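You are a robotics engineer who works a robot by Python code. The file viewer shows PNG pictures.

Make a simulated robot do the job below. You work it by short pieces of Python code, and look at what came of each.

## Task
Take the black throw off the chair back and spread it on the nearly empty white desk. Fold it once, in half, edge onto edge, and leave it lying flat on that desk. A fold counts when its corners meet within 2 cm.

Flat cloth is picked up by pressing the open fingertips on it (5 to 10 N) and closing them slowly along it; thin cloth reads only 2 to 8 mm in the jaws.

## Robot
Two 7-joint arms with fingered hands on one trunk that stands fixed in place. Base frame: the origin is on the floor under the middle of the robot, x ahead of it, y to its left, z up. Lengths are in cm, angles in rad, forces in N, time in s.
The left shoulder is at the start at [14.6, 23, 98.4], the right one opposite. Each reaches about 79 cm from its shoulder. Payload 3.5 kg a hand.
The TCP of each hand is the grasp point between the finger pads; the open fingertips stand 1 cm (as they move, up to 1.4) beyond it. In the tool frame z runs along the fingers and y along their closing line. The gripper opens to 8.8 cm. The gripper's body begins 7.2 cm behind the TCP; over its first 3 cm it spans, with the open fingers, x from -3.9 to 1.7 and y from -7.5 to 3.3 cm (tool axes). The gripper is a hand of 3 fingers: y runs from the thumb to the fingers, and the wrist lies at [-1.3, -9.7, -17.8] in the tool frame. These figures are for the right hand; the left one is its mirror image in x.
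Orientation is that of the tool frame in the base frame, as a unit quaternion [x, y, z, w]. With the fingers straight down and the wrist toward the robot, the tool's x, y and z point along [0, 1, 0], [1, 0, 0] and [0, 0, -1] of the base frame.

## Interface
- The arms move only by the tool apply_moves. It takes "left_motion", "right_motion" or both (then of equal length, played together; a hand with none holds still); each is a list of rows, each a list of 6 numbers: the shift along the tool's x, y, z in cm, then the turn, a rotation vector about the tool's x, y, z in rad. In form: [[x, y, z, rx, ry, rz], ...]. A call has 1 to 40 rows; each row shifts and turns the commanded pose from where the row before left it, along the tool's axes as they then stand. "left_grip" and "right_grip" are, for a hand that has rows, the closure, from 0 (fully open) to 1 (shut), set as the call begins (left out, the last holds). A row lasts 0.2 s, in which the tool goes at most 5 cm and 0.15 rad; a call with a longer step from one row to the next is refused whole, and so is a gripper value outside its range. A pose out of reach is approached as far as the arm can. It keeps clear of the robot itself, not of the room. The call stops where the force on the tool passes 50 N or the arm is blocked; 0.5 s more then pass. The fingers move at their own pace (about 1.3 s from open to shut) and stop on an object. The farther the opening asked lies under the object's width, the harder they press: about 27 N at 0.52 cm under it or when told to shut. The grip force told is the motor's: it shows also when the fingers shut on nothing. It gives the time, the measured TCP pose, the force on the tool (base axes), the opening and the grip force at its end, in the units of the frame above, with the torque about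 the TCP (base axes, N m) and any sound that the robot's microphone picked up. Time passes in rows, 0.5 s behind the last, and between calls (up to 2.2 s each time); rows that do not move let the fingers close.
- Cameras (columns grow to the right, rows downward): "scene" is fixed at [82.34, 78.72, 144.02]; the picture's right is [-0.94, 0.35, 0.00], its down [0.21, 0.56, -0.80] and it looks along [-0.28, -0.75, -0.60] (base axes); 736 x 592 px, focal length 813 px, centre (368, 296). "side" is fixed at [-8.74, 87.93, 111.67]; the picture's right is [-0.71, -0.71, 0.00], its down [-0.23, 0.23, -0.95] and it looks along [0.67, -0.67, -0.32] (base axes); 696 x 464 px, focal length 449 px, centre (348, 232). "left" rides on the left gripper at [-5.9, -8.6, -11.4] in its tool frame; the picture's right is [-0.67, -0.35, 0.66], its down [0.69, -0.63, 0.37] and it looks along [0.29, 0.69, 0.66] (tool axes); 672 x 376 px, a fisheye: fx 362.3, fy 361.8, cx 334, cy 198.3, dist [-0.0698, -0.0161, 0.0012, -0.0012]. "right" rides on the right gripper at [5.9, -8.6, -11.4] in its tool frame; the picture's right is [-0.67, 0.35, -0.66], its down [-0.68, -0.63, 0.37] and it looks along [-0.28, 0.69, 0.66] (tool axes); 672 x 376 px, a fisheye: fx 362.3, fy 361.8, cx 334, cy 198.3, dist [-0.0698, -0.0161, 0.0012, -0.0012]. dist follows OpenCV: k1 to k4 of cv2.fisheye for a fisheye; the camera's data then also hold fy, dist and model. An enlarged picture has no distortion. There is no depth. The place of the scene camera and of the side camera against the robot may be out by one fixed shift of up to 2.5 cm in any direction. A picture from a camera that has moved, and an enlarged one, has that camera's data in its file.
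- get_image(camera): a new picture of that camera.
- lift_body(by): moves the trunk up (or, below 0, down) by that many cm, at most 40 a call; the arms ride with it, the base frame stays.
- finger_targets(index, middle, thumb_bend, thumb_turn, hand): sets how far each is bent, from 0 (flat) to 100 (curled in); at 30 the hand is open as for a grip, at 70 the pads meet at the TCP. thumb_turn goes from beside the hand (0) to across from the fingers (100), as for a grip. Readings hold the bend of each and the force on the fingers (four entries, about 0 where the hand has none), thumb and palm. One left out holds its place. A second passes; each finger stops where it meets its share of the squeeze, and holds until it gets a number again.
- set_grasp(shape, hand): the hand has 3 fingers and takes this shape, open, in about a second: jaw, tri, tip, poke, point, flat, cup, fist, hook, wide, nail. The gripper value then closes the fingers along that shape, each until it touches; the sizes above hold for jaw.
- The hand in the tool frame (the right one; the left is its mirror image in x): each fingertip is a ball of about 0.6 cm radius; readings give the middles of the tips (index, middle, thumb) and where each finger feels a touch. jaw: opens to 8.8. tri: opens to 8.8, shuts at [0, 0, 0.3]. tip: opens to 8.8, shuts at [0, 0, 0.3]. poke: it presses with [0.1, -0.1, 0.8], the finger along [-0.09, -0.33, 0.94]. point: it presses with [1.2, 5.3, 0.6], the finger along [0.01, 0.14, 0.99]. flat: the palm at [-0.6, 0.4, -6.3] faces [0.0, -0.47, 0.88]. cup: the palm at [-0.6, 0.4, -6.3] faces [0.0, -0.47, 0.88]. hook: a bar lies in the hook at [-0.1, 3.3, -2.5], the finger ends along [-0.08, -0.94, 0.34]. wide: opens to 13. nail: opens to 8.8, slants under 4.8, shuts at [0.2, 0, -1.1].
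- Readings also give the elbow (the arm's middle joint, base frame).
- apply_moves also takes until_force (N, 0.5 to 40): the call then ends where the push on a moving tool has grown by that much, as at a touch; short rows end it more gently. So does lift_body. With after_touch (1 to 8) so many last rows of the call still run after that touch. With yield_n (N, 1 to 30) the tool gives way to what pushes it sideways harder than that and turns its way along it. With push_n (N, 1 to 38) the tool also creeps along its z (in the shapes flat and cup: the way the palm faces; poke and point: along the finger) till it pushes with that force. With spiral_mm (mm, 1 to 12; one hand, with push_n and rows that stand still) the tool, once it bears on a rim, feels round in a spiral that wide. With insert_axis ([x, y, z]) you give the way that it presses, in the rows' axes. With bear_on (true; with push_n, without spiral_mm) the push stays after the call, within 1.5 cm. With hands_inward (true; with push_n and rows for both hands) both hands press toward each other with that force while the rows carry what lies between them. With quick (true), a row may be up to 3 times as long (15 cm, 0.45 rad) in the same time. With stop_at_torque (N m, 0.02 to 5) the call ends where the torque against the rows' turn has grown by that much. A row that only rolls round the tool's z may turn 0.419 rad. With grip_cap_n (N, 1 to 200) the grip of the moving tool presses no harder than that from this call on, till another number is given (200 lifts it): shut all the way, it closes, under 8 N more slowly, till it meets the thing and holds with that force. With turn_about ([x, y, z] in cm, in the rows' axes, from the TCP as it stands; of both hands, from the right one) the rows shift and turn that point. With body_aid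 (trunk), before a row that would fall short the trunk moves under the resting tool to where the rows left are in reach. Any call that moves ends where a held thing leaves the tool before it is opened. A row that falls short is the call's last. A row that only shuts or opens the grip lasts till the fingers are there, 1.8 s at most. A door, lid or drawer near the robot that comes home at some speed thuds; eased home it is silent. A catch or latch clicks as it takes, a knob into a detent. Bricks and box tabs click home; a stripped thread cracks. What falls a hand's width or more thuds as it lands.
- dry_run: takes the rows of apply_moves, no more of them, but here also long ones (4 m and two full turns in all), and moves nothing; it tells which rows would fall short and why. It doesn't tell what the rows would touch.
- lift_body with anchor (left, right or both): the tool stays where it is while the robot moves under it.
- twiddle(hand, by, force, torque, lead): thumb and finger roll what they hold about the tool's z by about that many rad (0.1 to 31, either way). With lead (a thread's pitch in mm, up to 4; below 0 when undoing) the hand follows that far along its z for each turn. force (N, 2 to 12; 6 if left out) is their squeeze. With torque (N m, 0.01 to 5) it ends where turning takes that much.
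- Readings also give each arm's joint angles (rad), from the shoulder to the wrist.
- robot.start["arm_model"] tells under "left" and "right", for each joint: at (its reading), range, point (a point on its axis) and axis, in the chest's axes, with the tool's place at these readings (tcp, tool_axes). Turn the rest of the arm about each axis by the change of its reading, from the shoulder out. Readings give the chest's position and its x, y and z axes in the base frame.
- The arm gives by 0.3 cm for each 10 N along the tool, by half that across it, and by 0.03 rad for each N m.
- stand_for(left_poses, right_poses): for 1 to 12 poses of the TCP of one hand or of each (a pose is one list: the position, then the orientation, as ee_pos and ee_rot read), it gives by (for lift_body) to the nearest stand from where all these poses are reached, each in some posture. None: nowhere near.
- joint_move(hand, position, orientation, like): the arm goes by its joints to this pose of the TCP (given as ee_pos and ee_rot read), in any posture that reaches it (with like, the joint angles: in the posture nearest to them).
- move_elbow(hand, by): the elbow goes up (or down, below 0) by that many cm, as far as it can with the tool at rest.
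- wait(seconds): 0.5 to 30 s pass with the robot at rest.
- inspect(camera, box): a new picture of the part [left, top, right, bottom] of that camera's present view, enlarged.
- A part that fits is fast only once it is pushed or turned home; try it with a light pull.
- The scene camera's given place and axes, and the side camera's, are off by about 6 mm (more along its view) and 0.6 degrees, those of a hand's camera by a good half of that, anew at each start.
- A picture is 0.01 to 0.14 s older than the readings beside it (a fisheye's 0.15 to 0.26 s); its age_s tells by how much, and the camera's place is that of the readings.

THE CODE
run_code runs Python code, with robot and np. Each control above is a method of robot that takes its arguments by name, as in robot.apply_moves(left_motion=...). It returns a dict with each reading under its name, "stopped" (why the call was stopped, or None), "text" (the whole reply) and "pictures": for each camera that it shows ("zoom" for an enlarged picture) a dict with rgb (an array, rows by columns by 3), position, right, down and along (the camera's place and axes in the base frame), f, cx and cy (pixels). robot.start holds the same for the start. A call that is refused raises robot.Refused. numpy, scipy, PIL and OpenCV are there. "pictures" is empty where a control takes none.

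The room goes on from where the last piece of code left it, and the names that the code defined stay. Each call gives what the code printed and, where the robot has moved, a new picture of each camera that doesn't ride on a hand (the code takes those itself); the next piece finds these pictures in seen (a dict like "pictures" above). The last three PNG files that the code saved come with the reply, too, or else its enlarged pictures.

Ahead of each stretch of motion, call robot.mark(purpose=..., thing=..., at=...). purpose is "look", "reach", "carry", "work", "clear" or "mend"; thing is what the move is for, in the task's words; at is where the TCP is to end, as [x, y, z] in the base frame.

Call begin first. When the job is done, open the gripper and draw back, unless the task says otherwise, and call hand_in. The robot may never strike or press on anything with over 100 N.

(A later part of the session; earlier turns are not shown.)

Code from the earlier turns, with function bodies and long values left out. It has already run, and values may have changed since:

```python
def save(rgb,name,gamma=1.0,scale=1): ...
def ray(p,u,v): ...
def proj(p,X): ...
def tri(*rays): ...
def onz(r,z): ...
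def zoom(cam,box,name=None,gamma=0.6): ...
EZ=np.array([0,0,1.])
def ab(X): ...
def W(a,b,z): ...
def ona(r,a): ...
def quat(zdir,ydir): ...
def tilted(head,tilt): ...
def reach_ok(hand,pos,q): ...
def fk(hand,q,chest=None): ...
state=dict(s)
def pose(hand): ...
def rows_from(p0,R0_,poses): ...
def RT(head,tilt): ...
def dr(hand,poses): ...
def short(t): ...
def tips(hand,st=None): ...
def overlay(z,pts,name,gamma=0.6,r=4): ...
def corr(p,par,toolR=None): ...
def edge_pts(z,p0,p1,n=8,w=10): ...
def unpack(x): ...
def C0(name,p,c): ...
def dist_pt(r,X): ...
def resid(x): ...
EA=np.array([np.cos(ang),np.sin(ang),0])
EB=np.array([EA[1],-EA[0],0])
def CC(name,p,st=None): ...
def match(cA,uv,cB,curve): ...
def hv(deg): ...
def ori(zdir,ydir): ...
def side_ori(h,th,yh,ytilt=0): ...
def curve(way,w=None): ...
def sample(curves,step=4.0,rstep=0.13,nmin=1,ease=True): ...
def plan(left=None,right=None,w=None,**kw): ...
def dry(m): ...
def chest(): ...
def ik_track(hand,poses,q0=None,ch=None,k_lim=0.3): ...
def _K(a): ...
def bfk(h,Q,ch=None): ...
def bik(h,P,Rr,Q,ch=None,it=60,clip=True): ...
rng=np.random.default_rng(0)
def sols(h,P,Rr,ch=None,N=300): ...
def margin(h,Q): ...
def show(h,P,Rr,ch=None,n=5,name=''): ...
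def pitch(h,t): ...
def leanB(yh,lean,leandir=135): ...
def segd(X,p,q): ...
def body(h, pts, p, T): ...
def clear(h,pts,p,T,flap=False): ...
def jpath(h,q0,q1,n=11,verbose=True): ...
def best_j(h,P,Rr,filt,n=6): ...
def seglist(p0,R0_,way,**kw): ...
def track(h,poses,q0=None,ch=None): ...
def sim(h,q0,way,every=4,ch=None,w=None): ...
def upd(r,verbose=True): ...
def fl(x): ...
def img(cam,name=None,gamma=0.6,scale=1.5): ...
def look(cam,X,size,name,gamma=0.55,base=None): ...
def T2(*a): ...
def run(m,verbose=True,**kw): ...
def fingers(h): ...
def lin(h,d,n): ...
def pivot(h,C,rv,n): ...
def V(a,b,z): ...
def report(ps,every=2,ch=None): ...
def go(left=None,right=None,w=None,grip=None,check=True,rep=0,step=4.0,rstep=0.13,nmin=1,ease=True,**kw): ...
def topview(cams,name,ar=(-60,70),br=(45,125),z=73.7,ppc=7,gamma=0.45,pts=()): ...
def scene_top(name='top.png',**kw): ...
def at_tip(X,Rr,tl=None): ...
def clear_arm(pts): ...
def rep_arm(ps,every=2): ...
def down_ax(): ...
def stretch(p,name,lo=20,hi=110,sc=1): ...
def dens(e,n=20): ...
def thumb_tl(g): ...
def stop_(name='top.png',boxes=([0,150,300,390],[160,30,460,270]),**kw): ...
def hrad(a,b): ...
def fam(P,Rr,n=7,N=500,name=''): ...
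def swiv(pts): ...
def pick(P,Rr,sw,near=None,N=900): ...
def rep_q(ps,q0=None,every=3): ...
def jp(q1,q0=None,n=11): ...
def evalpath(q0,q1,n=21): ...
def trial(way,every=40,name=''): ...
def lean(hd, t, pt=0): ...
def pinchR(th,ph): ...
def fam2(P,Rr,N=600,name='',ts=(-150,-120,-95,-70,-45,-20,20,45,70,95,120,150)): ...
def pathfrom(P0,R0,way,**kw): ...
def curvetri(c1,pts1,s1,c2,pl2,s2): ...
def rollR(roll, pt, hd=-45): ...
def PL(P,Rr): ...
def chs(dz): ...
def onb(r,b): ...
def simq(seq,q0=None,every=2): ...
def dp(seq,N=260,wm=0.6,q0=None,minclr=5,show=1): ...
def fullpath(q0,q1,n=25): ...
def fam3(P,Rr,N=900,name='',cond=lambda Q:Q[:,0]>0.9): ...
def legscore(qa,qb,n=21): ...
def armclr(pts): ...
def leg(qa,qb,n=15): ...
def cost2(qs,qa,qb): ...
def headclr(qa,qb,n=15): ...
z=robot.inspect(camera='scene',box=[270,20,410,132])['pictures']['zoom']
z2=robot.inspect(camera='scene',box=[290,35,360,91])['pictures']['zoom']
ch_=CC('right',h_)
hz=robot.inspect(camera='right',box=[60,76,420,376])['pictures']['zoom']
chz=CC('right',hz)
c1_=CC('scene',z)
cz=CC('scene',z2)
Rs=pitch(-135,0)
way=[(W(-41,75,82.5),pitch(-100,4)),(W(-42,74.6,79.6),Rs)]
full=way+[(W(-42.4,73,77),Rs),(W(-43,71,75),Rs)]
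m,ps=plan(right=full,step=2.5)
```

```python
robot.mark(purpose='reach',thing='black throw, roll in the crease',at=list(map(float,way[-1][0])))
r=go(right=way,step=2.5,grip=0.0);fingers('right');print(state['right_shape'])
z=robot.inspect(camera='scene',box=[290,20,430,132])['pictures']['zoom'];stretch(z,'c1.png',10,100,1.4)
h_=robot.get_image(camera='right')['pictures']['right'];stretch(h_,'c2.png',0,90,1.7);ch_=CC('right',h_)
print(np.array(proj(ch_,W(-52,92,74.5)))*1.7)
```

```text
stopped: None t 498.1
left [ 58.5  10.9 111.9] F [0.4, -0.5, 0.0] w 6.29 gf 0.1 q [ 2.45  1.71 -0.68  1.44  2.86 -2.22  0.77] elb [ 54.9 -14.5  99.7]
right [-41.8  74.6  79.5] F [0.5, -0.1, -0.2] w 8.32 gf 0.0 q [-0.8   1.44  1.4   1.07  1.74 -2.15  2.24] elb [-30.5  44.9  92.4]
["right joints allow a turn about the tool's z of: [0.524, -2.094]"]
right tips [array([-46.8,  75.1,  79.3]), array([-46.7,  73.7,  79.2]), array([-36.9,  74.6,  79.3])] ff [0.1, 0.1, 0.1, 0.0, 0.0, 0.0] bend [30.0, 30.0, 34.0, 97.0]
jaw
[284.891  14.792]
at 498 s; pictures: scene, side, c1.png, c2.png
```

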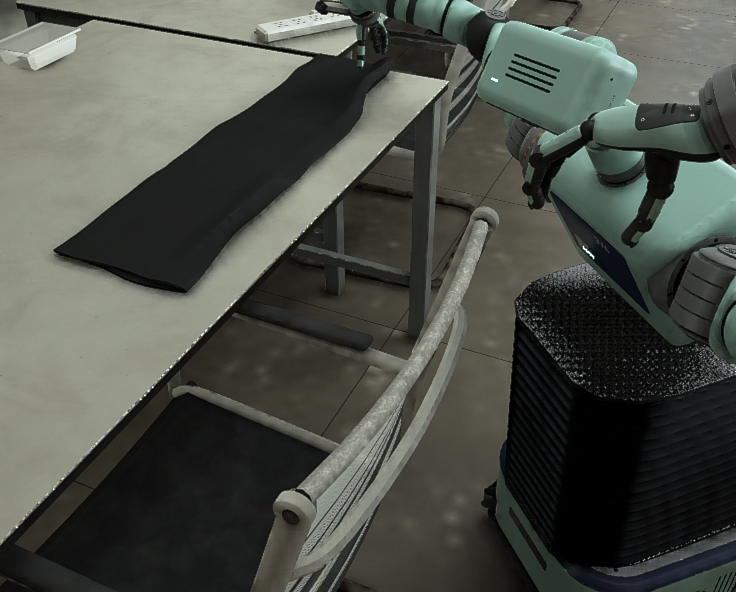

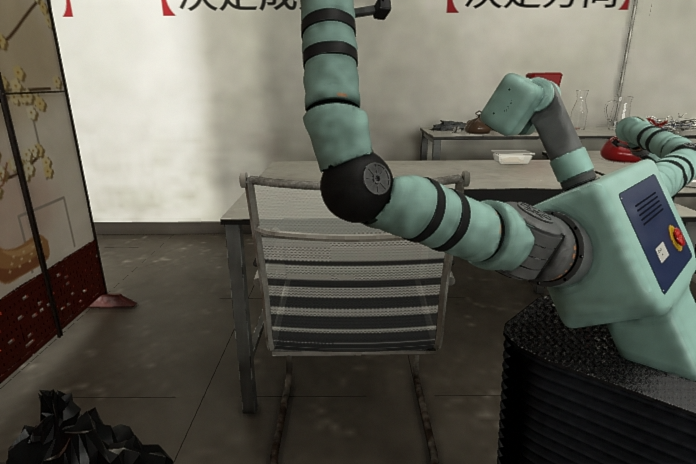

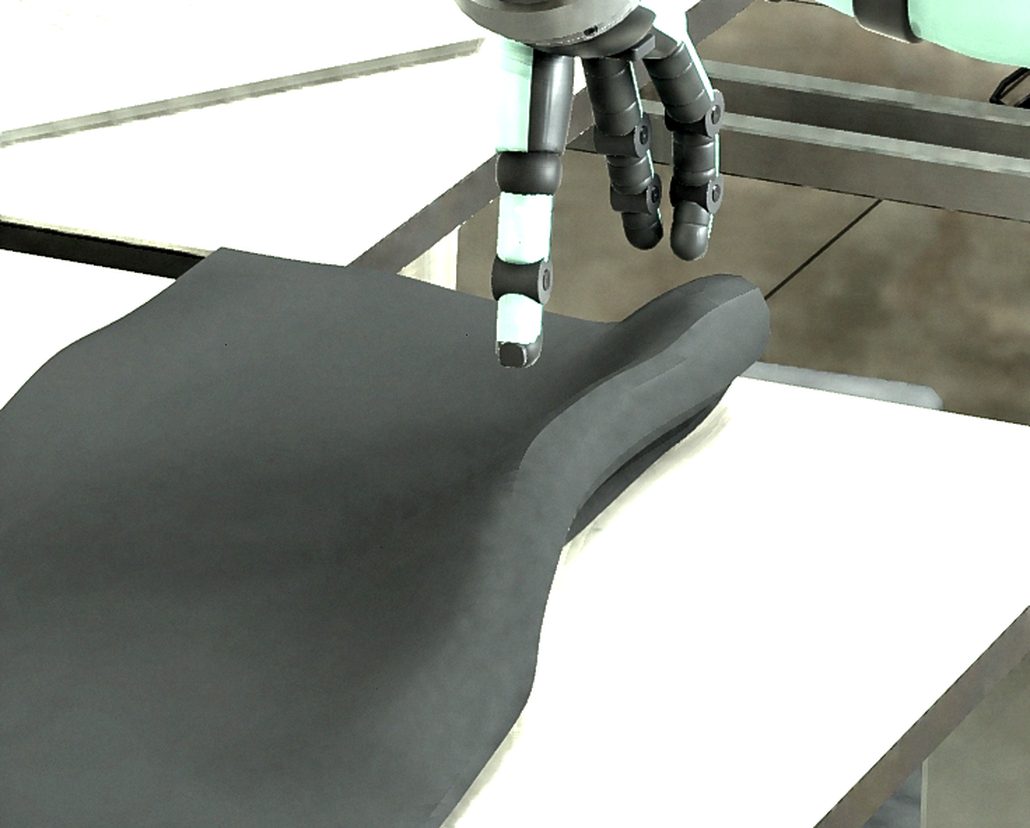

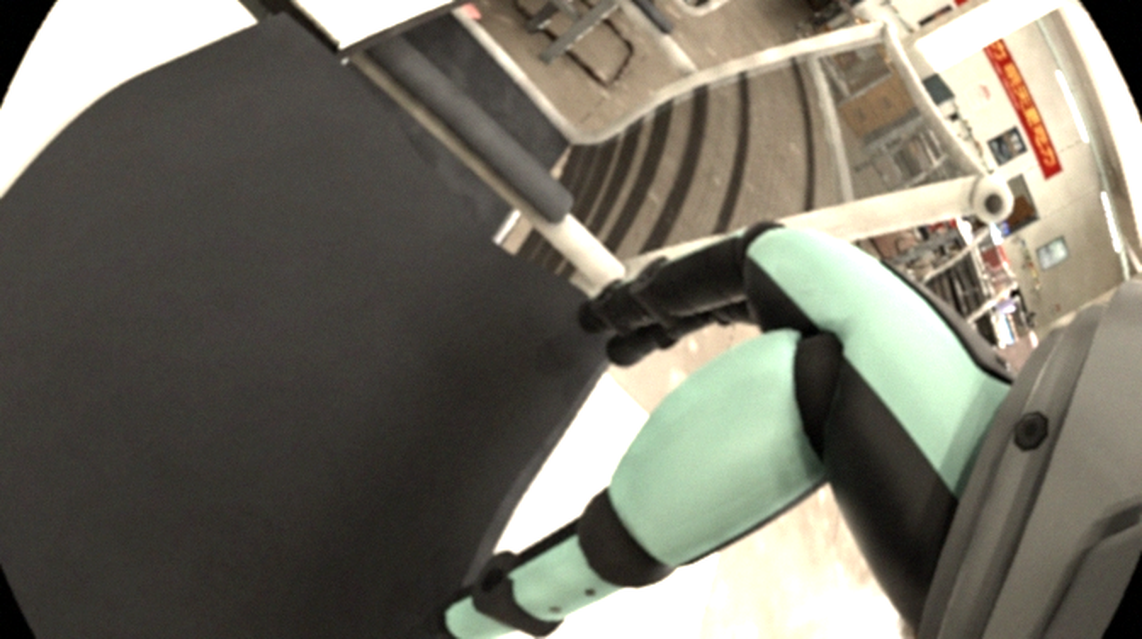

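```python
hz=robot.inspect(camera='right',box=[110,0,230,80])['pictures']['zoom'];stretch(hz,'c2.png',10,110,1.5);chz=CC('right',hz);print(hz['rgb'].shape)
print(T2(ray(cz,411/1.3,251/1.3),ray(ch_,283/1.7,11/1.7)))
```

```text
(672, 672, 3)
(array([-51.5,  91.9,  75. ]), [0.01, 0.01])
at 498 s; pictures: c2.png
```

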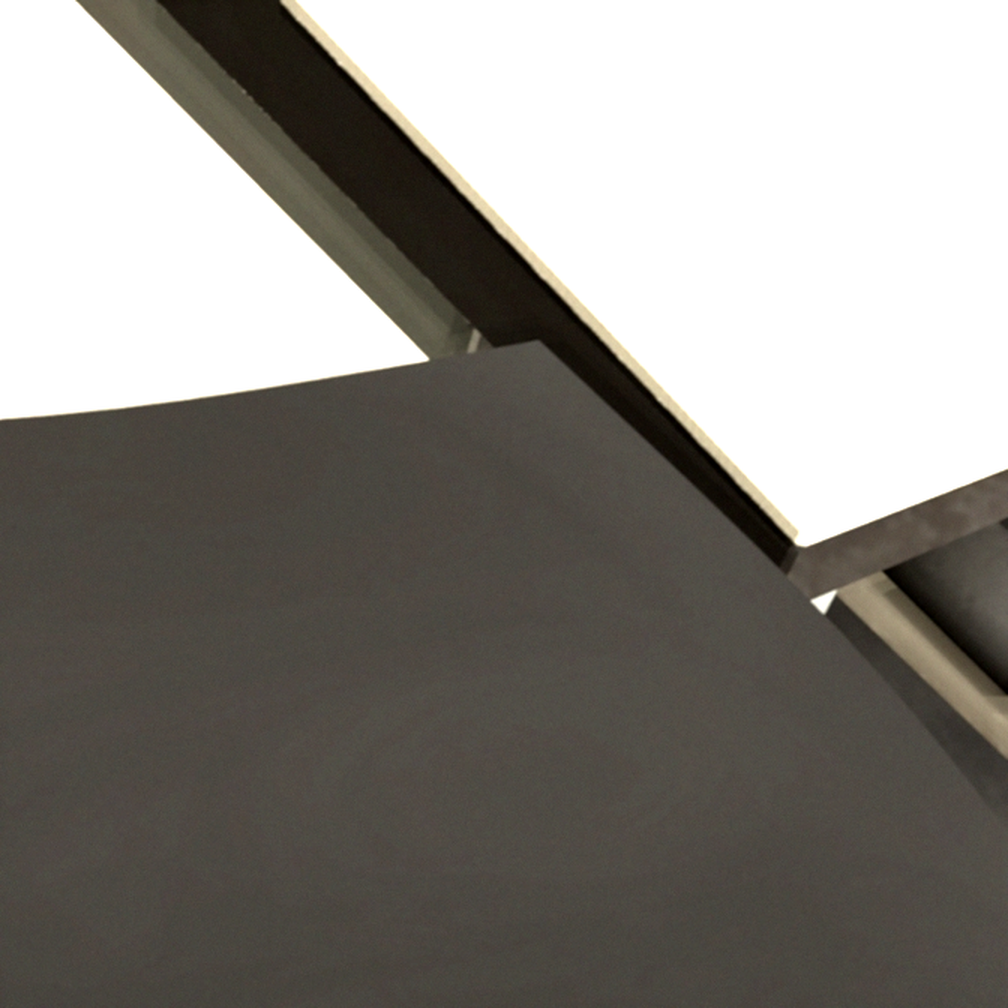

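```python
way=[(W(-41.9,74.4,78.0),Rs),(W(-42.3,73.0,76.6),Rs),(W(-42.8,71.4,75.2),Rs)]
robot.mark(purpose='work',thing='black throw, roll in the crease',at=list(map(float,way[-1][0])))
r=go(right=way,step=0.6,until_force=4);fingers('right')
z=robot.inspect(camera='scene',box=[290,20,430,132])['pictures']['zoom'];stretch(z,'c1.png',10,100,1.4)
z2=robot.inspect(camera='scene',box=[290,35,360,91])['pictures']['zoom'];stretch(z2,'c3.png',10,80,1.3)
h_=robot.get_image(camera='right')['pictures']['right'];stretch(h_,'c2.png',0,90,1.7);ch_=CC('right',h_)
```

```text
stopped: None t 501.2
left [ 58.4  10.8 112. ] F [-1.2, -0.5, 0.5] w 6.29 gf 0.1 q [ 2.45  1.71 -0.68  1.44  2.86 -2.22  0.77] elb [ 54.9 -14.5  99.7]
right [-43.1  71.5  75.3] F [1.0, 0.4, 3.1] w 7.78 gf 0.0 q [-0.8   1.29  1.32  1.27  1.71 -2.08  2.3 ] elb [-32.8  41.2  90.7]
["right joints allow a turn about the tool's z of: [0.698, -2.269]"]
right tips [array([-48. ,  71.9,  75.2]), array([-48. ,  70.6,  75. ]), array([-37.9,  71.6,  75.3])] ff [0.0, 0.1, 0.0, 0.1, 0.0, 0.0] bend [31.0, 30.0, 38.0, 98.0]
at 503 s; pictures: scene, side, c1.png, c3.png, c2.png
```

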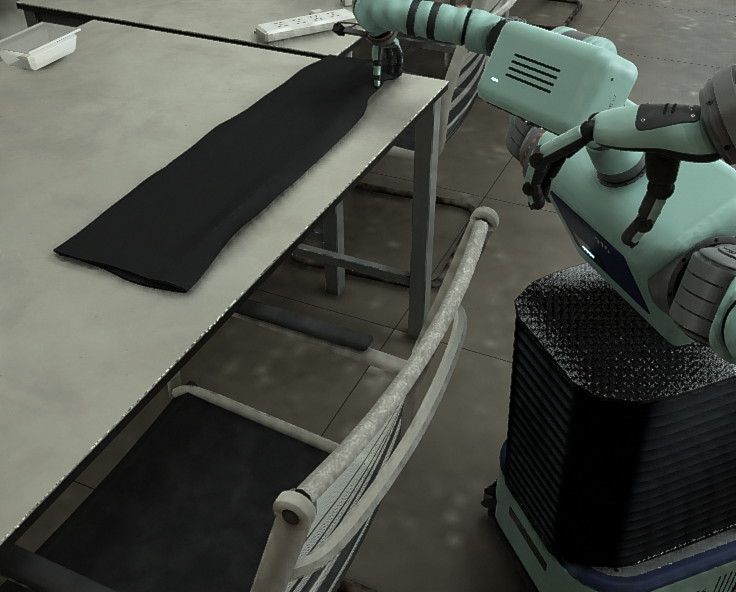

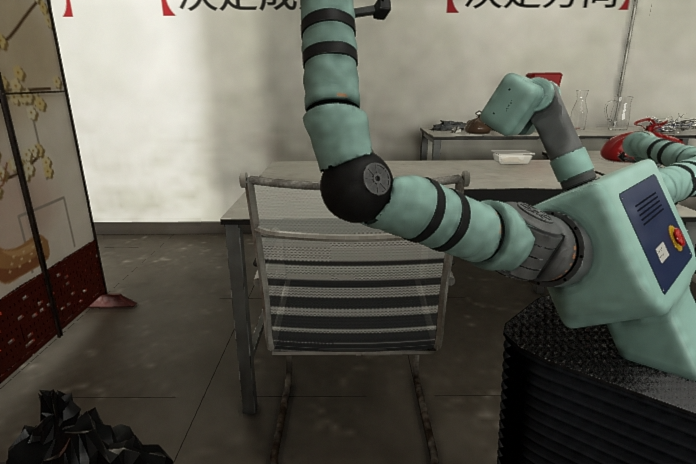

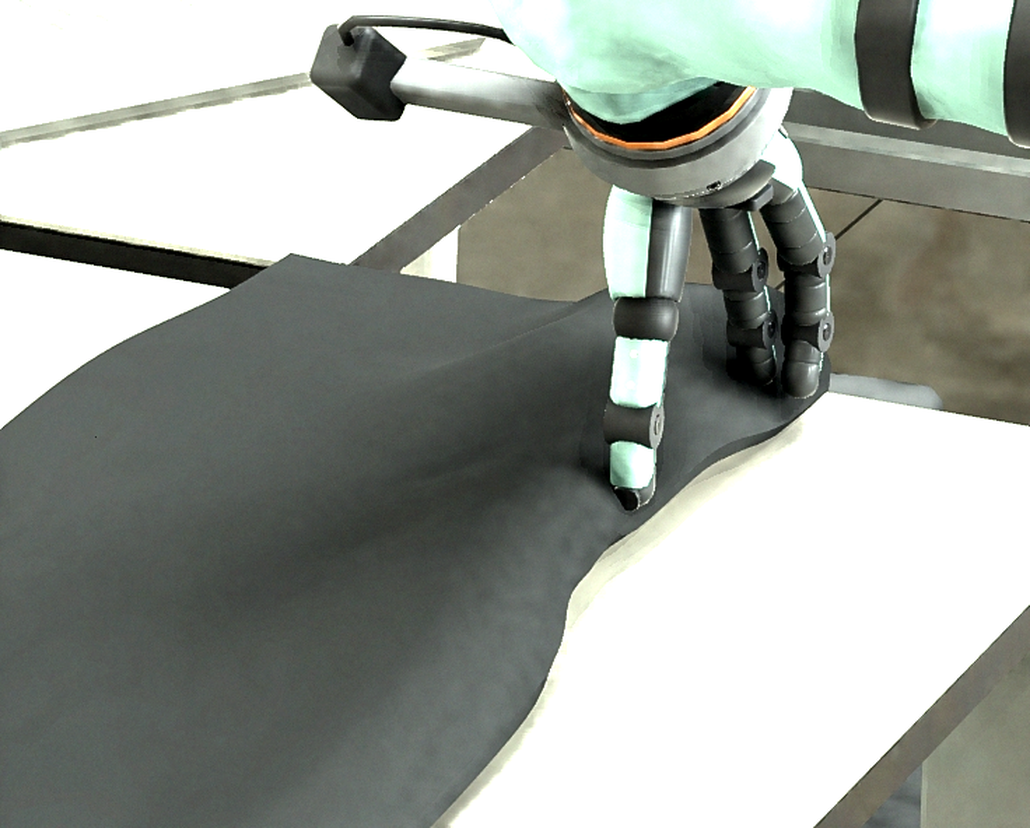

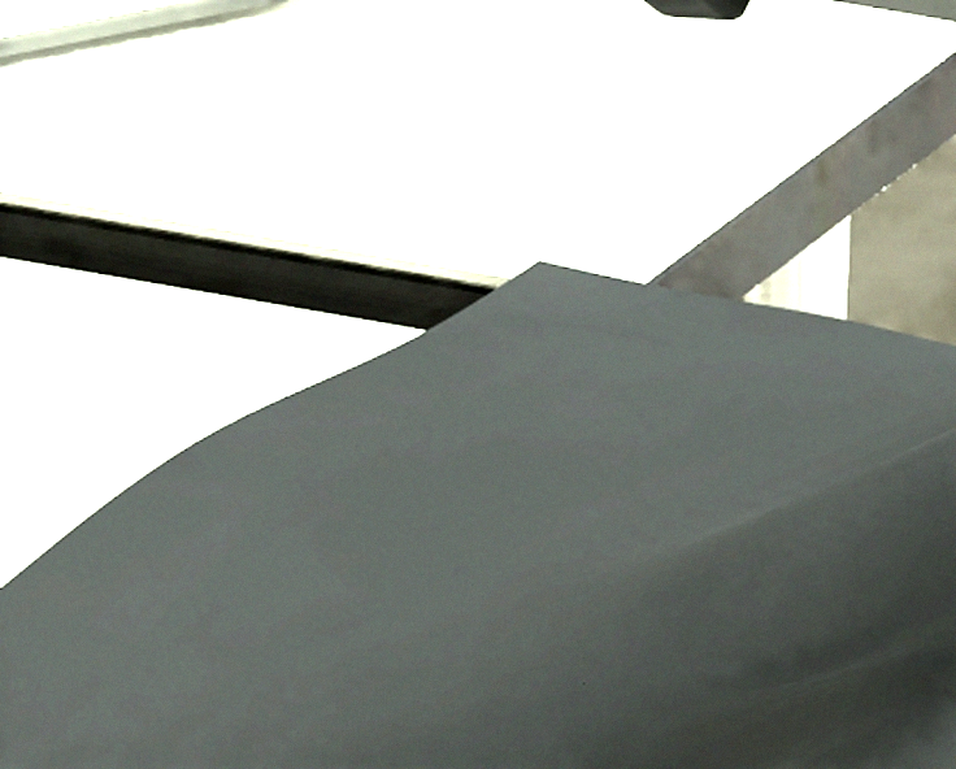

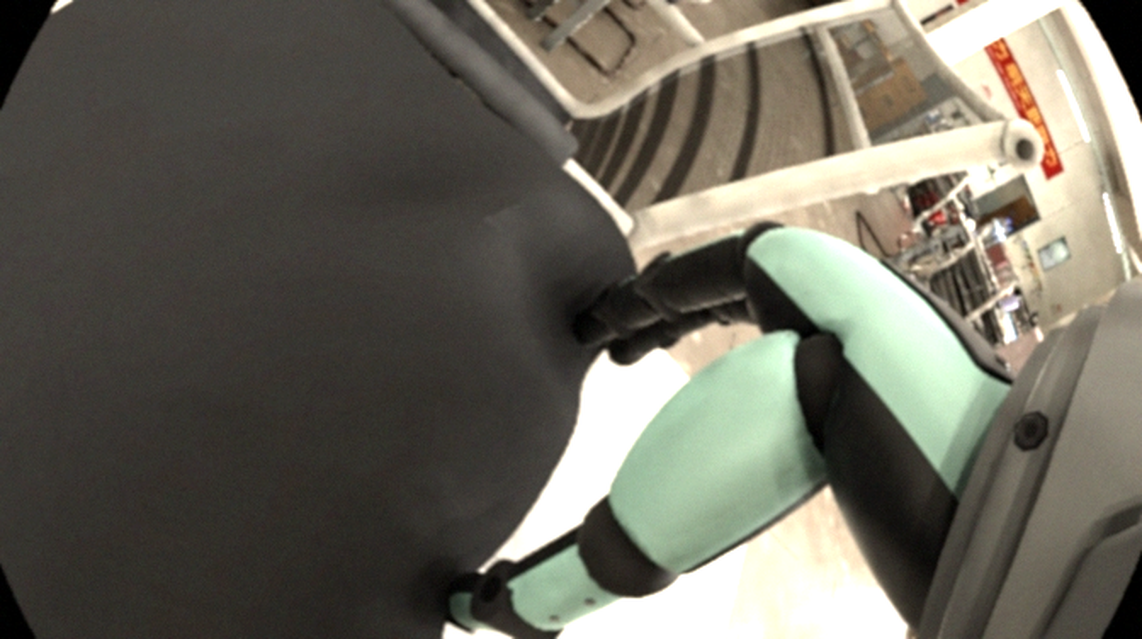

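```python
p,Rr=pose('right')
robot.mark(purpose='clear',thing='black throw, crease',at=list(map(float,p+6.5*EZ)))
r=go(right=[(p+6.5*EZ,Rr)],step=1.5);fingers('right')
z=robot.inspect(camera='scene',box=[340,45,410,101])['pictures']['zoom'];stretch(z,'c1.png',10,80,1.4)
z2=robot.inspect(camera='scene',box=[290,35,360,91])['pictures']['zoom'];stretch(z2,'c3.png',10,80,1.3)
h_=robot.get_image(camera='right')['pictures']['right'];stretch(h_,'c2.png',0,90,1.7);ch_=CC('right',h_)
```

```text
stopped: None t 505.6
left [ 58.4  10.9 112. ] F [-0.9, 0.3, -0.4] w 6.29 gf 0.1 q [ 2.46  1.71 -0.68  1.43  2.86 -2.22  0.78] elb [ 55.  -14.2  99.7]
right [-43.   71.4  81.5] F [-0.5, 0.4, -1.0] w 8.51 gf 0.0 q [-0.82  1.34  1.52  1.2   1.77 -2.3   2.3 ] elb [-32.1  42.   92. ]
["right joints allow a turn about the tool's z of: [0.698, -2.269]"]
right tips [array([-47.6,  71.8,  81.2]), array([-47.9,  70.4,  81.2]), array([-37.9,  71.4,  81.4])] ff [0.0, 0.0, 0.0, 0.0, 0.0, 0.0] bend [33.0, 30.0, 8.0, 98.0]
at 506 s; pictures: scene, side, c1.png, c3.png, c2.png
```

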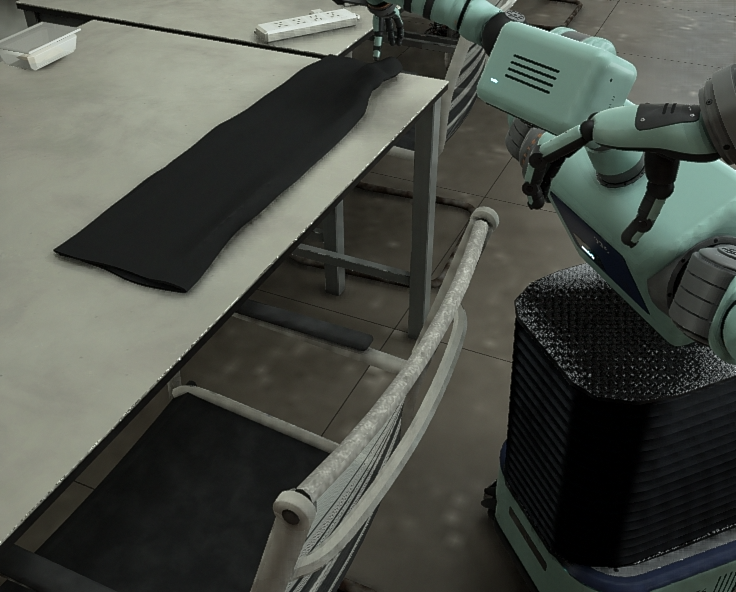

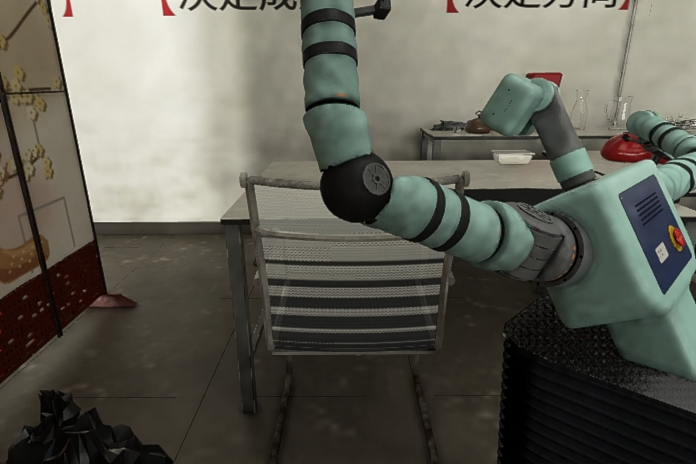

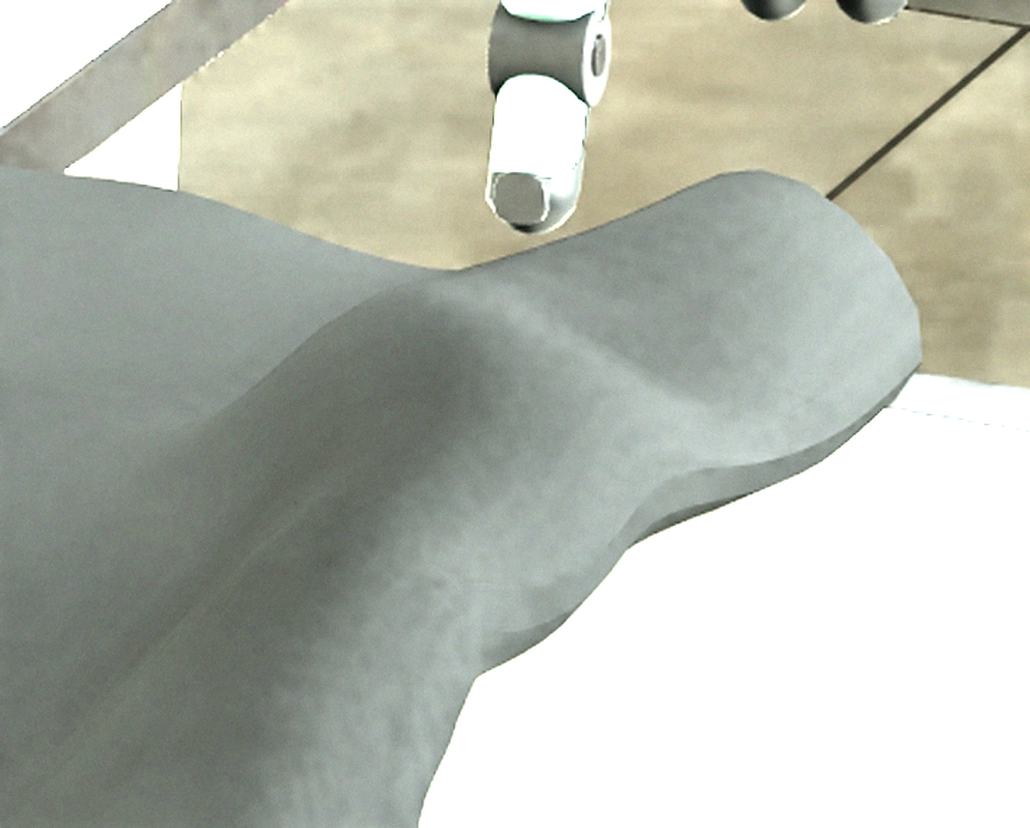

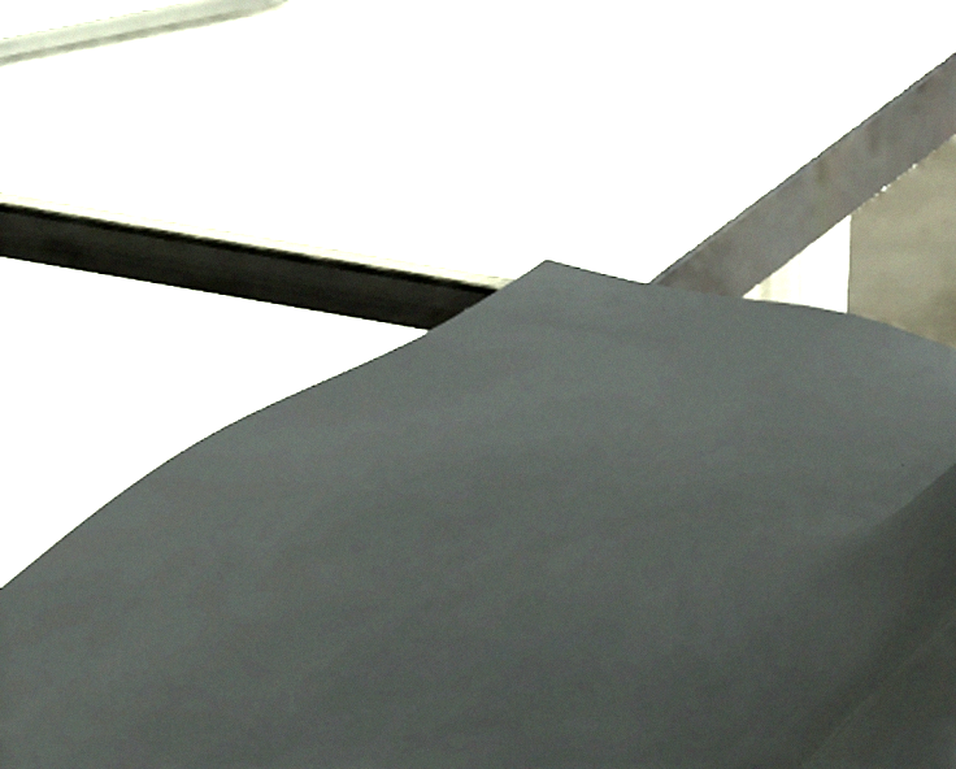

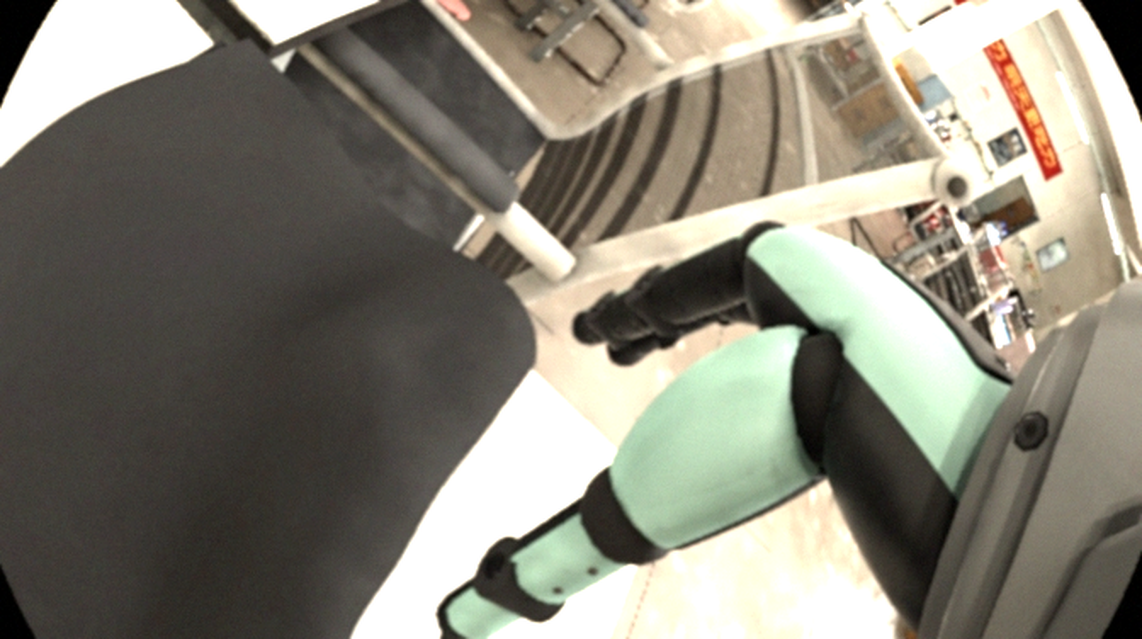

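```python
print('junction',[ab(onz(ray(ch_,575/1.7,272/1.7),zz)) for zz in (66,68)],'armrest',[ab(onz(ray(ch_,u/1.7,v/1.7),67)) for u,v in [(330,45),(505,205)]])
print('knob',[ab(onz(ray(ch_,955/1.7,183/1.7),zz)) for zz in (93,)],[ab(ona(ray(ch_,955/1.7,183/1.7),aa)) for aa in (-63,-66,-69)])
p,Rr=pose('right');Rm=Rr.as_matrix()
camT=Rm.T@(np.array(ch_['position'])-p);camR=Rm.T@np.c_[ch_['right'],ch_['down'],ch_['along']];print(camT,camR.round(2))
```

```text
junction [array([-67.9,  67.7,  66. ]), array([-65.4,  68.4,  68. ])] armrest [array([-64.9,  91.5,  67. ]), array([-66.2,  74.8,  67. ])]
knob [array([-28. ,  80.8,  93. ])] [array([-63. ,  62.7,  92.2]), array([-66. ,  61.2,  92.2]), array([-69. ,  59.6,  92.1])]
[  6.183  -8.601 -11.371] [[-0.67 -0.69 -0.29]
 [ 0.35 -0.63  0.69]
 [-0.66  0.36  0.66]]
at 506 s; pictures: none, as the robot has not moved
```

```python
import cv2
from scipy.spatial.transform import Rotation as Rot
# free mask of the hand picture (1.7 scale), open jaw
mask=np.zeros((639,1142),np.uint8)
cv2.fillPoly(mask,[np.array([(30,120),(110,10),(1040,10),(1120,150),(1100,270),(1000,350),(890,240),(760,200),(560,290),(590,380),(630,400),(580,480),(420,590),(420,630),(60,630),(15,450)])],1)
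mask=cv2.erode(mask,np.ones((31,31),np.uint8))
K=dict(ch_)
def pix(Pc,Rc,X):
    d=np.einsum('nij,ni->nj',Rc,X-Pc);r=np.hypot(d[:,0],d[:,1]);th=np.arctan2(r,d[:,2]);k=K['dist']
    td=th*(1+k[0]*th**2+k[1]*th**4+k[2]*th**6+k[3]*th**8)
    return np.c_[K['cx']+K['f']*td*d[:,0]/r,K['cy']+K['fy']*td*d[:,1]/r]*1.7,th
HP=np.array([(0.5,4.9,0.2),(-0.9,5,0.3),(0,-5,0.1),(0.5,5.5,-3),(-1.5,5.5,-3),(0,-4.8,-3),(0,3,-7),(0,-3,-7),(0,-5,-11),(6,-8.6,-11.4),(-1.3,-9.7,-17.8),(-0.6,-7,-14)]);HR=np.array([.7,.7,.7,1,1,1,2.5,2.5,3.8,2.6,5,4.3])
CH2=[(W(-65,61.5,92.2),W(-66.5,68,67)),(W(-66.5,68,67),W(-65,92,67)),(W(-65,61.5,92.2),W(-105,61.5,92.2))]
def handclr(P,Rm):
    C=P[:,None]+np.einsum('nij,kj->nki',Rm,HP);A_=C@EA;B_=C@EB;Z=C[...,2]
    top=np.where((B_>67)&(B_<80),77.5,75.2)
    dd=np.sqrt(np.maximum(0,59.7-B_)**2+np.maximum(0,-52.3-A_)**2+np.maximum(0,Z-top)**2)-HR
    d2=np.sqrt(np.maximum(0,87-B_)**2+np.maximum(0,A_+54)**2+np.maximum(0,Z-73.5)**2)-HR
    dc=np.min([segd(C.reshape(-1,3),a,b).reshape(C.shape[:2])-2 for a,b in CH2],0)-HR
    return np.minimum(dd,d2).min(1),dc.min(1)
def viewsearch(targets,N=400000,box=((-61,-53),(54,74),(75,86))):
    Rm=Rot.random(N,random_state=1).as_matrix();u=rng.uniform(size=(N,3));bx=np.array(box,float);c=bx[:,0]+u*(bx[:,1]-bx[:,0])
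    Pc=c[:,:1]*EA+c[:,1:2]*EB+c[:,2:]*EZ;P=Pc-Rm@camT;Rc=Rm@camR
    wr=P+Rm@np.array([-1.3,-9.7,-17.8]);ok=np.linalg.norm(wr-W(-3.1,29.8,87.7),axis=1)<57.8
    for X in targets:
        uv,th=pix(Pc,Rc,X);i=np.clip(uv[:,1].astype(int),0,638);j=np.clip(uv[:,0].astype(int),0,1141)
        ok&=(mask[i,j]>0)&(th<1.1)
    P,Rm,c=P[ok],Rm[ok],c[ok];d,dc=handclr(P,Rm);k=(d>1.5)&(dc>3)
    return P[k],Rm[k],c[k],d[k],dc[k]
TG=[W(-51.5,71,75),W(-51.5,77,75),W(-52,90.5,74.3)]
P_,Rm_,c_,d_,dc_=viewsearch(TG,N=1500000);print(len(P_))
ang=(Rot.from_matrix(Rm_)*pose('right')[1].inv()).magnitude()
for i in np.argsort(c_[:,0]+1.5*ang+0.2*abs(c_[:,2]-77))[:15]:
    print(c_[i].round(1),'tcp',ab(P_[i]),'turn',ang[i].round(2),'clr',d_[i].round(1),dc_[i].round(1),'z',np.round([Rm_[i][:,2]@EA,Rm_[i][:,2]@EB,Rm_[i][2,2]],2),'y',np.round([Rm_[i][:,1]@EA,Rm_[i][:,1]@EB,Rm_[i][2,1]],2))
```

```text
1616
[-60.9  54.2  85.5] tcp [-54.8  64.7  75.7] turn 1.81 clr 2.4 5.3 z [0.28 0.96 0.03] y [-0.32  0.13 -0.94]
[-60.3  54.3  85.8] tcp [-53.8  60.7  73.3] turn 1.45 clr 1.7 5.5 z [ 0.55  0.81 -0.21] y [-0.47  0.09 -0.88]
[-60.8  55.3  78. ] tcp [-50.4  65.1  84.1] turn 2.88 clr 2.0 6.2 z [-0.01  0.89  0.45] y [ 0.87  0.23 -0.44]
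[-60.8  54.2  80.8] tcp [-47.5  61.4  84.4] turn 2.56 clr 1.6 6.5 z [0.29 0.76 0.58] y [ 0.69  0.26 -0.68]
[-60.9  55.6  80.7] tcp [-49.4  64.6  86.2] turn 2.78 clr 3.4 5.3 z [0.08 0.86 0.5 ] y [ 0.82  0.23 -0.52]
[-60.8  57.4  80.7] tcp [-48.9  66.2  85.4] turn 2.71 clr 2.2 3.9 z [0.12 0.84 0.53] y [ 0.76  0.26 -0.59]
[-60.9  54.2  81.8] tcp [-51.8  65.9  86.4] turn 2.8 clr 2.8 6.2 z [-0.08  0.81  0.58] y [ 0.6   0.5  -0.62]
[-61.   55.9  81.9] tcp [-53.6  69.1  85.5] turn 2.86 clr 1.8 4.7 z [-0.22  0.86  0.46] y [ 0.59  0.5  -0.64]
[-59.8  57.1  85.1] tcp [-53.6  67.7  75.6] turn 1.7 clr 1.6 3.7 z [0.52 0.85 0.09] y [-0.47  0.37 -0.8 ]
[-61.   55.9  85.1] tcp [-49.7  66.6  85. ] turn 2.5 clr 2.5 4.0 z [0.12 0.93 0.34] y [ 0.55  0.22 -0.81]
[-60.4  57.   76. ] tcp [-54.6  68.1  85.2] turn 3.09 clr 1.7 4.6 z [-0.36  0.7   0.62] y [ 0.73  0.62 -0.28]
[-60.7  56.5  79.9] tcp [-54.6  70.   84.6] turn 3.06 clr 2.3 4.8 z [-0.34  0.89  0.3 ] y [ 0.77  0.45 -0.46]
[-60.4  54.2  77.8] tcp [-55.7  66.7  85.7] turn 3.13 clr 2.4 4.0 z [-0.4   0.66  0.63] y [ 0.57  0.72 -0.39]
[-60.4  56.8  76. ] tcp [-53.3  68.1  83.9] turn 3.14 clr 2.3 5.5 z [-0.26  0.87  0.43] y [ 0.88  0.39 -0.27]
[-60.   57.6  76.9] tcp [-54.3  69.9  84.6] turn 3.05 clr 3.7 5.0 z [-0.33  0.89  0.3 ] y [ 0.9   0.4  -0.18]
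at 506 s; pictures: none, as the robot has not moved
```

```python
qn=np.array(state['right_joint angles'])
out=[]
for i in np.argsort(ang+0.08*c_[:,0]+0.03*abs(c_[:,2]-77))[:60]:
    Rr=Rot.from_matrix(Rm_[i])
    Q,pts=sols('right',P_[i],Rr,N=40)
    if not len(Q): continue
    cl=armclr(pts);k=cl>4
    if not k.any(): continue
    Q=Q[k];j=np.abs(Q-qn).sum(1).argmin()
    out.append((np.abs(Q[j]-qn).sum(),i,Q[j]))
for s,i,q in out[:22]:
    print(i,c_[i].round(1),'tcp',ab(P_[i]),'turn',ang[i].round(2),'clr',d_[i].round(1),dc_[i].round(1),'z',np.round([Rm_[i][:,2]@EA,Rm_[i][:,2]@EB,Rm_[i][2,2]],2),'y',np.round([Rm_[i][:,1]@EA,Rm_[i][:,1]@EB,Rm_[i][2,1]],2),q.round(1))
```

```text
402 [-55.9  54.5  85.3] tcp [-54.8  58.   70.2] turn 0.96 clr 2.1 7.7 z [ 0.59  0.57 -0.58] y [-0.78  0.22 -0.58] [-0.7  0.7  1.5  1.   2.1 -1.5  1.4]
520 [-60.3  54.3  85.8] tcp [-53.8  60.7  73.3] turn 1.45 clr 1.7 5.5 z [ 0.55  0.81 -0.21] y [-0.47  0.09 -0.88] [-0.1  0.9  2.4  1.   1.6 -2.4  2.2]
547 [-54.   55.1  85.5] tcp [-52.6  58.9  70.5] turn 0.98 clr 1.5 7.7 z [ 0.63  0.54 -0.56] y [-0.77  0.29 -0.57] [-0.5  0.7  1.6  1.1  2.  -1.7  1.5]
23 [-58.2  54.4  85.3] tcp [-53.6  64.4  74.3] turn 1.55 clr 1.7 5.1 z [ 0.52  0.85 -0.04] y [-0.59  0.33 -0.74] [-0.3  0.7  1.8  1.1  2.  -1.5  1.7]
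798 [-59.8  57.1  85.1] tcp [-53.6  67.7  75.6] turn 1.7 clr 1.6 3.7 z [0.52 0.85 0.09] y [-0.47  0.37 -0.8 ] [-0.3  0.8  1.8  0.9  2.1 -1.4  1.8]
1216 [-60.9  54.2  85.5] tcp [-54.8  64.7  75.7] turn 1.81 clr 2.4 5.3 z [0.28 0.96 0.03] y [-0.32  0.13 -0.94] [-0.7  0.7  1.4  1.1  2.3 -1.1  2.1]
35 [-57.7  54.7  85.8] tcp [-53.9  62.9  73.1] turn 1.55 clr 1.5 6.7 z [ 0.25  0.94 -0.22] y [-0.49 -0.07 -0.87] [-0.   0.8  2.1  1.3  1.5 -2.   2.4]
1171 [-60.8  54.2  80.8] tcp [-47.5  61.4  84.4] turn 2.56 clr 1.6 6.5 z [0.29 0.76 0.58] y [ 0.69  0.26 -0.68] [-1.1  1.1  0.4  0.9 -1.4 -2.2  2.2]
49 [-59.8  54.9  82.8] tcp [-46.1  62.2  84. ] turn 2.43 clr 1.9 6.0 z [0.35 0.82 0.44] y [ 0.62  0.15 -0.77] [-1.1  0.9  0.9  1.  -2.2 -1.8  2.3]
127 [-59.   55.4  84.4] tcp [-45.4  62.9  83.9] turn 2.34 clr 1.9 5.7 z [0.37 0.87 0.33] y [ 0.56  0.08 -0.83] [-1.2  0.9  0.9  1.1 -2.3 -1.7  2.3]
1382 [-60.4  54.8  84.7] tcp [-47.7  63.8  83.5] turn 2.47 clr 2.9 5.2 z [0.21 0.98 0.05] y [ 0.7  -0.11 -0.71] [-1.2  0.9  1.   0.9 -2.5 -1.7  2.8]
701 [-61.   55.9  85.1] tcp [-49.7  66.6  85. ] turn 2.5 clr 2.5 4.0 z [0.12 0.93 0.34] y [ 0.55  0.22 -0.81] [-0.6  0.7  1.6  1.1  2.9 -1.4  2.8]
322 [-59.2  55.9  84.9] tcp [-46.   64.1  84.4] turn 2.38 clr 2.3 5.1 z [0.31 0.9  0.31] y [ 0.57  0.09 -0.82] [-1.2  0.9  0.9  1.1 -2.4 -1.6  2.3]
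1368 [-59.3  56.5  83.1] tcp [-46.   64.5  83. ] turn 2.45 clr 2.1 4.9 z [0.29 0.95 0.14] y [ 0.7  -0.1  -0.71] [-1.2  1.   0.9  0.9 -2.3 -1.7  2.7]
1558 [-60.1  55.7  84.5] tcp [-48.6  66.2  85.6] turn 2.48 clr 1.6 4.7 z [0.21 0.8  0.57] y [ 0.42  0.45 -0.79] [-1.2  1.7 -0.8  1.1  0.3 -2.7  2.5]
1168 [-59.2  55.4  85.1] tcp [-46.   63.6  83.8] turn 2.4 clr 2.8 5.4 z [0.28 0.95 0.12] y [ 0.64 -0.09 -0.76] [-1.2  0.9  1.   1.  -2.5 -1.6  2.7]
266 [-58.2  56.2  84.5] tcp [-44.3  63.2  83.1] turn 2.34 clr 2.1 5.6 z [0.37 0.92 0.11] y [ 0.63 -0.16 -0.76] [-1.2  0.9  1.   1.  -2.5 -1.7  2.7]
1457 [-60.7  56.7  84.8] tcp [-49.7  67.6  85. ] turn 2.53 clr 2.6 3.5 z [0.09 0.94 0.33] y [ 0.57  0.22 -0.79] [-1.2  0.9  0.9  1.  -2.3 -1.3  2.3]
1259 [-60.9  55.7  85.6] tcp [-51.7  67.8  88.7] turn 2.54 clr 3.9 4.0 z [0.29 0.51 0.81] y [ 0.    0.84 -0.54] [ 0.   0.9  2.2  0.9  2.3 -1.5  2.1]
489 [-58.6  56.8  85.3] tcp [-46.5  66.4  83.2] turn 2.38 clr 1.6 4.7 z [0.21 0.96 0.18] y [ 0.53  0.04 -0.84] [-0.7  0.7  1.5  1.1  2.9 -1.5  2.9]
41 [-58.8  55.3  80.4] tcp [-45.1  61.8  84. ] turn 2.55 clr 1.7 6.8 z [0.32 0.78 0.53] y [ 0.73  0.15 -0.66] [-1.1  0.9  0.7  1.  -1.9 -1.9  2.3]
1293 [-60.3  57.7  84.2] tcp [-50.9  69.9  86.2] turn 2.57 clr 1.6 3.1 z [0.1  0.76 0.65] y [ 0.29  0.6  -0.75] [ 0.1  0.9  2.2  1.1  2.1 -1.7  2.7]
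at 506 s; pictures: none, as the robot has not moved
```

```python
c1_=CC('scene',z)
print('nose from hand',[ab(onz(ray(ch_,u/1.7,v/1.7),75)) for u,v in [(355,635),(400,555),(445,480),(490,420),(533,368)]])
curvetri(c1_,[(500,635),(600,560),(680,478),(780,455),(860,418),(920,355)],1.4,ch_,[(330,680),(355,635),(400,555),(445,480),(490,420),(533,368),(536,345)],1.7)
print('underside',[ab(onz(ray(c1_,u/1.4,v/1.4),73.7)) for u,v in [(480,675),(560,625),(630,547),(720,507),(810,467),(885,410)]])
curvetri(c1_,[(0,168),(180,190),(330,240),(560,242),(660,203),(750,170),(830,200),(890,262),(920,330)],1.4,ch_,[(250,40),(285,80),(340,145),(385,205),(440,245),(490,270),(520,300),(536,345)],1.7)
print('C',T2(ray(CC('scene',z2),547/1.3,260/1.3),ray(ch_,251/1.7,39/1.7)))
hz=robot.inspect(camera='right',box=[120,100,380,360])['pictures']['zoom'];stretch(hz,'c2.png',20,60,1.4)
z3=robot.inspect(camera='scene',box=[320,45,420,125])['pictures']['zoom'];stretch(z3,'c3.png',15,70,1.4)
```

```text
nose from hand [array([-37.4,  71.1,  75. ]), array([-40.6,  71.2,  75. ]), array([-43.9,  71.2,  75. ]), array([-47. ,  70.8,  75. ]), array([-50.4,  70.4,  75. ])]
(500, 635) (array([-36.7,  71.3,  75.6]), [0.0, 0.0]) [346. 652.]
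(600, 560) (array([-40.2,  71.3,  75.4]), [0.0, 0.0]) [396. 562.]
(680, 478) (array([-43.1,  71.4,  75.6]), [0.0, 0.0]) [439. 490.]
(780, 455) (array([-45.9,  70.9,  75. ]), [0.01, 0.01]) [474. 441.]
(860, 418) (array([-48.2,  70.6,  74.7]), [0.01, 0.01]) [504. 404.]
(920, 355) (array([-50.2,  70.4,  75.1]), [0.0, 0.0]) [531. 370.]
underside [array([-39.3,  72.9,  73.7]), array([-41.5,  72.5,  73.7]), array([-44.6,  72.8,  73.7]), array([-46.6,  72.2,  73.7]), array([-48.6,  71.5,  73.7]), array([-51.2,  71.4,  73.7])]
(0, 168) (array([-52. ,  87. ,  74.9]), [0.01, 0.01]) [280.  75.]
(180, 190) (array([-51.4,  83.5,  75.2]), [0.01, 0.01]) [324. 126.]
(330, 240) (array([-51.4,  81. ,  74.8]), [0.0, 0.0]) [362. 174.]
(560, 242) (array([-51. ,  76.9,  75.6]), [0.0, 0.0]) [435. 241.]
(660, 203) (array([-50.9,  75. ,  76.5]), [0.0, 0.0]) [478. 264.]
(750, 170) (array([-50. ,  73.2,  77.6]), [0.0, 0.0]) [520. 300.]
(830, 200) (array([-49.2,  71.7,  77.5]), [0.14, 0.14]) [536. 344.]
(890, 262) (array([-50.4,  71.1,  76.2]), [0.13, 0.13]) [536. 345.]
(920, 330) (array([-52.6,  71.4,  74.5]), [0.0, 0.0]) [528. 323.]
C (array([-52.1,  89.5,  75. ]), [0.05, 0.05])
at 506 s; pictures: c2.png, c3.png
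```

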